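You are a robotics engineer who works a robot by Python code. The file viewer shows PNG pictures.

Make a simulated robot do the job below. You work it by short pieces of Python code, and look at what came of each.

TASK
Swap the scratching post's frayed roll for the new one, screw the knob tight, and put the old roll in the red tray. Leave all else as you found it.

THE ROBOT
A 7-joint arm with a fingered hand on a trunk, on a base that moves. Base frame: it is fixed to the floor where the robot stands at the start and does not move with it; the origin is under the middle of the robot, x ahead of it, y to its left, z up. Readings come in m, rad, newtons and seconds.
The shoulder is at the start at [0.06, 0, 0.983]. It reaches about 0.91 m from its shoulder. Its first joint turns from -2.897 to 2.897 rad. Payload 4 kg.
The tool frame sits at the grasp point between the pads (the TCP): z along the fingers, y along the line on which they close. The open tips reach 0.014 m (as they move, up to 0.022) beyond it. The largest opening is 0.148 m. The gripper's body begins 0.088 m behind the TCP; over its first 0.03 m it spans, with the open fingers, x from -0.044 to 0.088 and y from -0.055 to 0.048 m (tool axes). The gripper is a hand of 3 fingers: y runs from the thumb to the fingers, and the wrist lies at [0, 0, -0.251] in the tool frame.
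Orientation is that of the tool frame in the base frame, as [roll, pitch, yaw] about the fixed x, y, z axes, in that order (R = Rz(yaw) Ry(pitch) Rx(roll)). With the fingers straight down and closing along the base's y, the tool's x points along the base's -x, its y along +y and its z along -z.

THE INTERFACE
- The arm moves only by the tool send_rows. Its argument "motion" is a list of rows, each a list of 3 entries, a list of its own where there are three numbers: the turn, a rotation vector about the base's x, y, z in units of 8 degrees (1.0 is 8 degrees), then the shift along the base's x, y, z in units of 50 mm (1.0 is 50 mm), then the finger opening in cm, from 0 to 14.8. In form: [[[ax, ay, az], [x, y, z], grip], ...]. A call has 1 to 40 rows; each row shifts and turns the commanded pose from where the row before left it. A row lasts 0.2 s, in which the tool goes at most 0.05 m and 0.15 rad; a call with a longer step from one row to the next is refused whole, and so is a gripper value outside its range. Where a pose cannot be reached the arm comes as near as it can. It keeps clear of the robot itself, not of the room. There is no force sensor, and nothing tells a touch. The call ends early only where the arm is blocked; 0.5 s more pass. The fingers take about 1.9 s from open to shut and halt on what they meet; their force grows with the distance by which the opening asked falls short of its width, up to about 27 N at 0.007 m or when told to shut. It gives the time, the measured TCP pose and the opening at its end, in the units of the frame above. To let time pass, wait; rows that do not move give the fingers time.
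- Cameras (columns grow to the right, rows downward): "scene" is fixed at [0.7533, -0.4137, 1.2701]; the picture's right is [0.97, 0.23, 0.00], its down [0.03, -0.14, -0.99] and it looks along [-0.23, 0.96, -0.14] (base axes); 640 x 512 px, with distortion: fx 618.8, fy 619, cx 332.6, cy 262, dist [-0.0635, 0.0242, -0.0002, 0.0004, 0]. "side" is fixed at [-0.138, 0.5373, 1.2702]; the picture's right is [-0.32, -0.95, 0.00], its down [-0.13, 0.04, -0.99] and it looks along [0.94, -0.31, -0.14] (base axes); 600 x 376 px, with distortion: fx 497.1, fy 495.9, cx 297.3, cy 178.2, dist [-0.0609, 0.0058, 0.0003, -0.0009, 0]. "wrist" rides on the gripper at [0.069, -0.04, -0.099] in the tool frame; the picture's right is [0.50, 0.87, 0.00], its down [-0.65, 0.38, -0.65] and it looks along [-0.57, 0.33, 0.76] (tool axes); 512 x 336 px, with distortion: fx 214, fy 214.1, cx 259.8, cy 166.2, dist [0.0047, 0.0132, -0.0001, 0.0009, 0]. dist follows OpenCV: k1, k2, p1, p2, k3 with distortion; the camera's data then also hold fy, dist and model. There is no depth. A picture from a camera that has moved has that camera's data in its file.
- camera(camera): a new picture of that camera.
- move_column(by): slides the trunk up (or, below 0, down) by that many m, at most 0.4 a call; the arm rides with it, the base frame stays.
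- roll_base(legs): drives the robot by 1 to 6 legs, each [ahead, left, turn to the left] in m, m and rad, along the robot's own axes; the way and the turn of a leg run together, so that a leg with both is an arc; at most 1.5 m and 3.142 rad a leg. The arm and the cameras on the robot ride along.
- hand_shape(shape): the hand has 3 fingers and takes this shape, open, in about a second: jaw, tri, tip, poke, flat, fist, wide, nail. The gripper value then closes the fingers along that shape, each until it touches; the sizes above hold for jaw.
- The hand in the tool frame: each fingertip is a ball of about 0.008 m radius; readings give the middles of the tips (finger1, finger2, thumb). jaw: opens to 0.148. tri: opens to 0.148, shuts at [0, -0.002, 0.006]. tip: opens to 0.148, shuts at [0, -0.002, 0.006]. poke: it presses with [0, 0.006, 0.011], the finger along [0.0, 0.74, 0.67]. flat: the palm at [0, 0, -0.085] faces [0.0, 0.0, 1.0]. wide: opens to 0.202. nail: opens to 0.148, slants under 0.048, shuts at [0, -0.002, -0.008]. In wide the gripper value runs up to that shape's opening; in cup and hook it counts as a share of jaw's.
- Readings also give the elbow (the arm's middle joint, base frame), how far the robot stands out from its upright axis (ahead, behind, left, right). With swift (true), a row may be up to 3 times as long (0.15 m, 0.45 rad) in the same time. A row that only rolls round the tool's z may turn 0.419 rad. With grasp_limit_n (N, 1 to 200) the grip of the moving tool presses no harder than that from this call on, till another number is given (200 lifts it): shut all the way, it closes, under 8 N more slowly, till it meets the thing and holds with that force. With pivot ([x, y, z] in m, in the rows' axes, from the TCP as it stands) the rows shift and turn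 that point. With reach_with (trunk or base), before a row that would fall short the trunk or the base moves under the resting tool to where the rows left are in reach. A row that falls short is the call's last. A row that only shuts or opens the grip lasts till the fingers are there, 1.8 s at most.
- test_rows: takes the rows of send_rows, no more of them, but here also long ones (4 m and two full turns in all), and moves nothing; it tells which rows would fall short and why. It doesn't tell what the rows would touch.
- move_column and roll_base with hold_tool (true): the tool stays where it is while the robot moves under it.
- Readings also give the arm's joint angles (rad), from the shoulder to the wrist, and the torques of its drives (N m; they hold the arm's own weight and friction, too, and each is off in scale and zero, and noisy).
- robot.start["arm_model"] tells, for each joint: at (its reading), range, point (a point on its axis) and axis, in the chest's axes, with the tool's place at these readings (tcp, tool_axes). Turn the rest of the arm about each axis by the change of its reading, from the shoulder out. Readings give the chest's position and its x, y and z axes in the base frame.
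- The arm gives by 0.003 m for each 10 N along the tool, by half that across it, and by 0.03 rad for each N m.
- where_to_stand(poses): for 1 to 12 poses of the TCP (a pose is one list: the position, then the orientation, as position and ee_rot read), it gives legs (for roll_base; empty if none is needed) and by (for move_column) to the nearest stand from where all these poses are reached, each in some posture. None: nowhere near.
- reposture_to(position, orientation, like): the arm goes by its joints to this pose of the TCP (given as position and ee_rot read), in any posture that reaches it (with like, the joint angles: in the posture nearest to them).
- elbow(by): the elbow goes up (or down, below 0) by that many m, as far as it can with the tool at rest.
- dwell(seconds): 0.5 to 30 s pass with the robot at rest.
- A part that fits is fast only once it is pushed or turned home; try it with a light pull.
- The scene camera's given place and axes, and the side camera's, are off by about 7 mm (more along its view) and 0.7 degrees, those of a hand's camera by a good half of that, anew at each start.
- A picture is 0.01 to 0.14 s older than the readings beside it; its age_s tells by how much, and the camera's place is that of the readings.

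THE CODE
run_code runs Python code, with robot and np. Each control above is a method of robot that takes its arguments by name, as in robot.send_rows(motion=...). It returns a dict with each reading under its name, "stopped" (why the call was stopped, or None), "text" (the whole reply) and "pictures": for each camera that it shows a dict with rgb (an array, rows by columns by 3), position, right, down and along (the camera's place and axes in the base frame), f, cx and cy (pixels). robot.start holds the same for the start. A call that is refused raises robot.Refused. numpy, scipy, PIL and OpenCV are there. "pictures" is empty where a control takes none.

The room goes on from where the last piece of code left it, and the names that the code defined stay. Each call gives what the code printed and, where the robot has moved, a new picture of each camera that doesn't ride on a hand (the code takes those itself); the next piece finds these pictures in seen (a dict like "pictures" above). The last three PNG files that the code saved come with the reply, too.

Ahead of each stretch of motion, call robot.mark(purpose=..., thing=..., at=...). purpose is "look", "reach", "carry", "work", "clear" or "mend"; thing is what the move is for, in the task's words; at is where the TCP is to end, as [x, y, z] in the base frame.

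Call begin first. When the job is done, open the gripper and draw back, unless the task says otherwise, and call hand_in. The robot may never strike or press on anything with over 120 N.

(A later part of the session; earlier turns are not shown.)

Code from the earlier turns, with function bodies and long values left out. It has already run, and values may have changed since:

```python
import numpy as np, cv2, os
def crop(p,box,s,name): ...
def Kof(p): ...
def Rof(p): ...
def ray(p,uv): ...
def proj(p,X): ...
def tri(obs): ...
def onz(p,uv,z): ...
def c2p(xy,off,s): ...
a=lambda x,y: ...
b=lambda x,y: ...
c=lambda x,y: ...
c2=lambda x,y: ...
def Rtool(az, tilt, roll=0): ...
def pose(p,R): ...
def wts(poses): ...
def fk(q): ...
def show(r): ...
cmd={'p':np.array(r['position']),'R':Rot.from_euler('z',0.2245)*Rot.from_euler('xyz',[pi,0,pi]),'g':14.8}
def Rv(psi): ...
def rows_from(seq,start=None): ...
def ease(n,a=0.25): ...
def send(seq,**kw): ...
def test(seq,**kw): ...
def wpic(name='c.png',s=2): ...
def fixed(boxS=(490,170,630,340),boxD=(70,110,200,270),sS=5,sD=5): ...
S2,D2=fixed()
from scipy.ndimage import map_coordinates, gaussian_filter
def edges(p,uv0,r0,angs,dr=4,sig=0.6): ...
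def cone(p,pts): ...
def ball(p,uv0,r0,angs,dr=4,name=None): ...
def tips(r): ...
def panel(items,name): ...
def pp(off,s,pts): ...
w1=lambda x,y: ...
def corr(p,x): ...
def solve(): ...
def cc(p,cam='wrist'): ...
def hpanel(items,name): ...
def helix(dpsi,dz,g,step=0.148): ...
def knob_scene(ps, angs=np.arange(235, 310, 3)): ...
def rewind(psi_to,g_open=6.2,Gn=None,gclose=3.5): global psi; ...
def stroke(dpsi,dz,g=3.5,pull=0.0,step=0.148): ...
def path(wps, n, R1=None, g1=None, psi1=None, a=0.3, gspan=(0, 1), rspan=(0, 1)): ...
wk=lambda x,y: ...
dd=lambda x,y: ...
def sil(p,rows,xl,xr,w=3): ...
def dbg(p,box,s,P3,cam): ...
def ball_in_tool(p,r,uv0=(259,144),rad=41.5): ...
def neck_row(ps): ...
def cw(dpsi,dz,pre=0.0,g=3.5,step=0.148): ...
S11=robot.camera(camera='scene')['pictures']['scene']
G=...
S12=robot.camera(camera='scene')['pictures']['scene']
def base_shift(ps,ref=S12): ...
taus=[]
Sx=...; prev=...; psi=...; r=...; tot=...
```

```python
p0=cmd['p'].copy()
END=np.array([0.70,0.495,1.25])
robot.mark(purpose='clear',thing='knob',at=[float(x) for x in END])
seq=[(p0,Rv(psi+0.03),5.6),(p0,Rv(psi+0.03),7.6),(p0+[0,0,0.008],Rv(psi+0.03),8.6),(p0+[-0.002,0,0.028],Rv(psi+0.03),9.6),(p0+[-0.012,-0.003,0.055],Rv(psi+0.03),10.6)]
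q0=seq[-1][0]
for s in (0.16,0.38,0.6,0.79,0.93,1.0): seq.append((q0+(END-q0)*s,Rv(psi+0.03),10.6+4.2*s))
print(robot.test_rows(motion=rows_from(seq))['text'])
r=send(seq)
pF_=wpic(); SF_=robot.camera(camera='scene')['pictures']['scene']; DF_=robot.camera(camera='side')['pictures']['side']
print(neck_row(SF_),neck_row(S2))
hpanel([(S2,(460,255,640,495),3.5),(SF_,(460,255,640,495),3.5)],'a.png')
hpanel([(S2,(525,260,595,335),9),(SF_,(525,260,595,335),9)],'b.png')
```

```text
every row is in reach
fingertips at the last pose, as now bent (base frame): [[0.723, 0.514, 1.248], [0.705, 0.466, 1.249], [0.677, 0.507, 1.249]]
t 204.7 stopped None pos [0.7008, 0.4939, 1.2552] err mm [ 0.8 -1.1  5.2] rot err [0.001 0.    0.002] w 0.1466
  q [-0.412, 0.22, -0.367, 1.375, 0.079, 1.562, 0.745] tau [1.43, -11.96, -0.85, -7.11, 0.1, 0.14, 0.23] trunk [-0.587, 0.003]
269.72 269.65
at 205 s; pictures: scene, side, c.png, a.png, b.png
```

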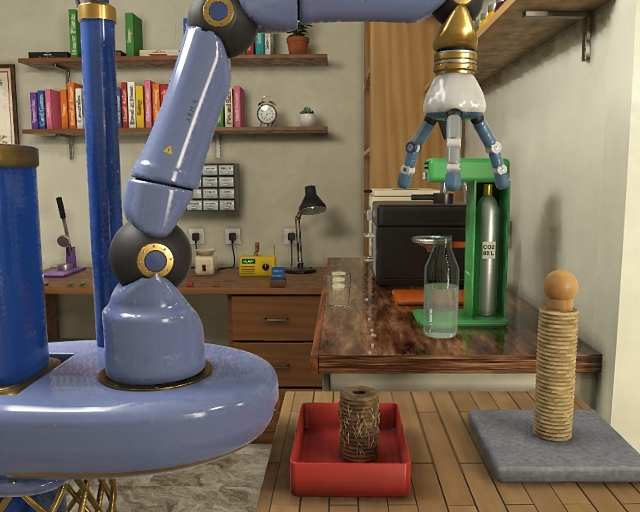

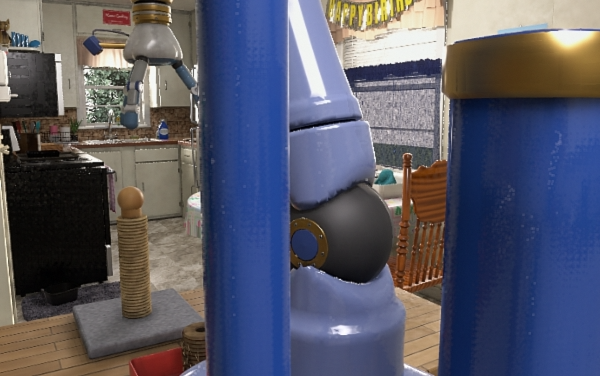

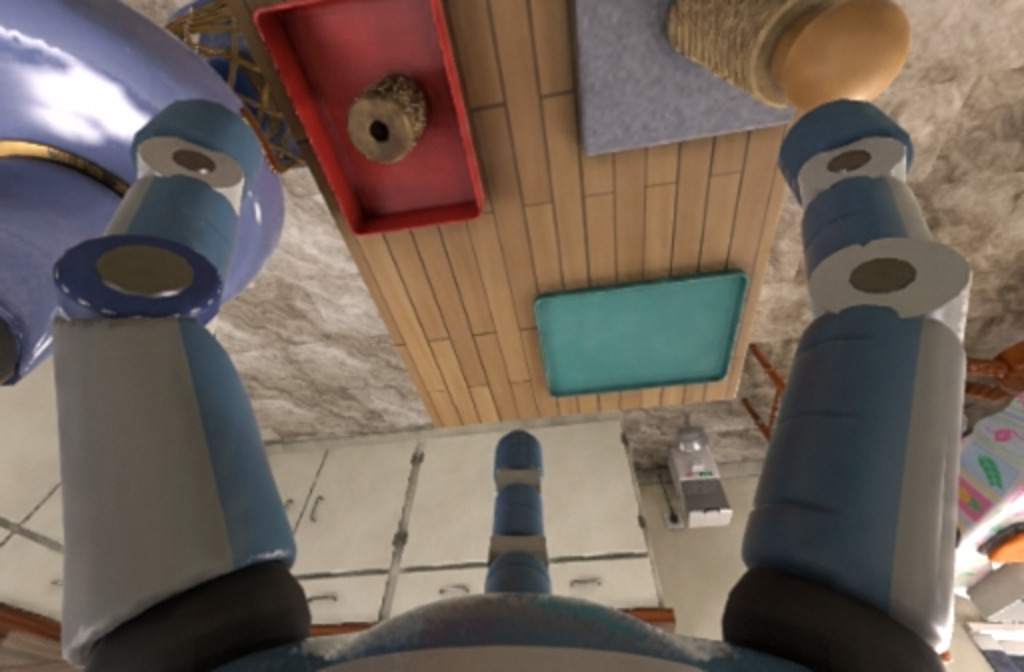

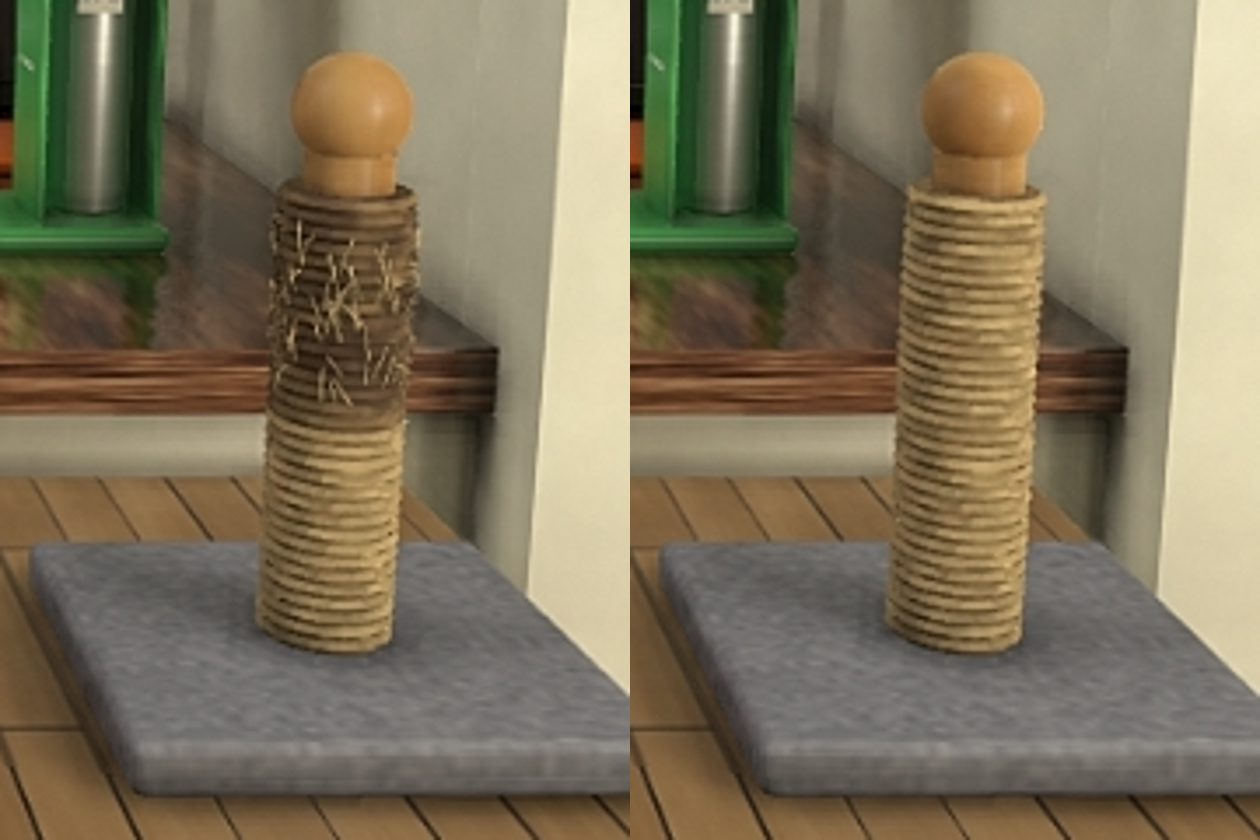

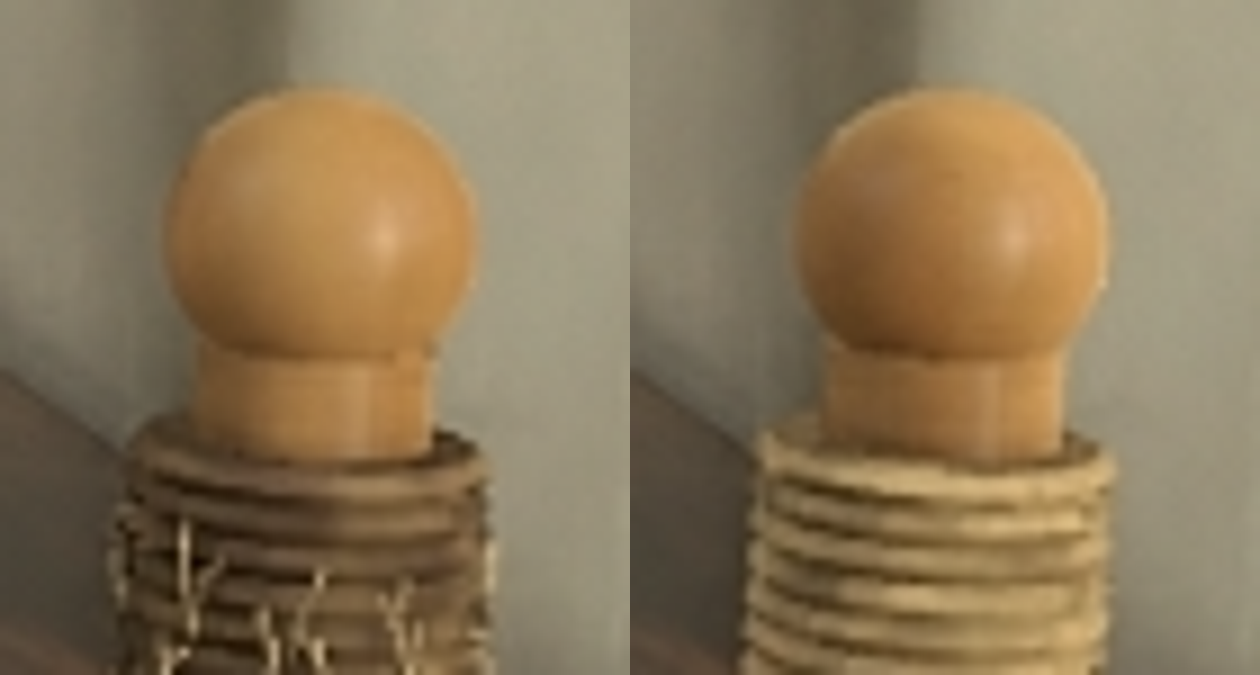

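Request:
hand_in()

```text
Handed in.
```

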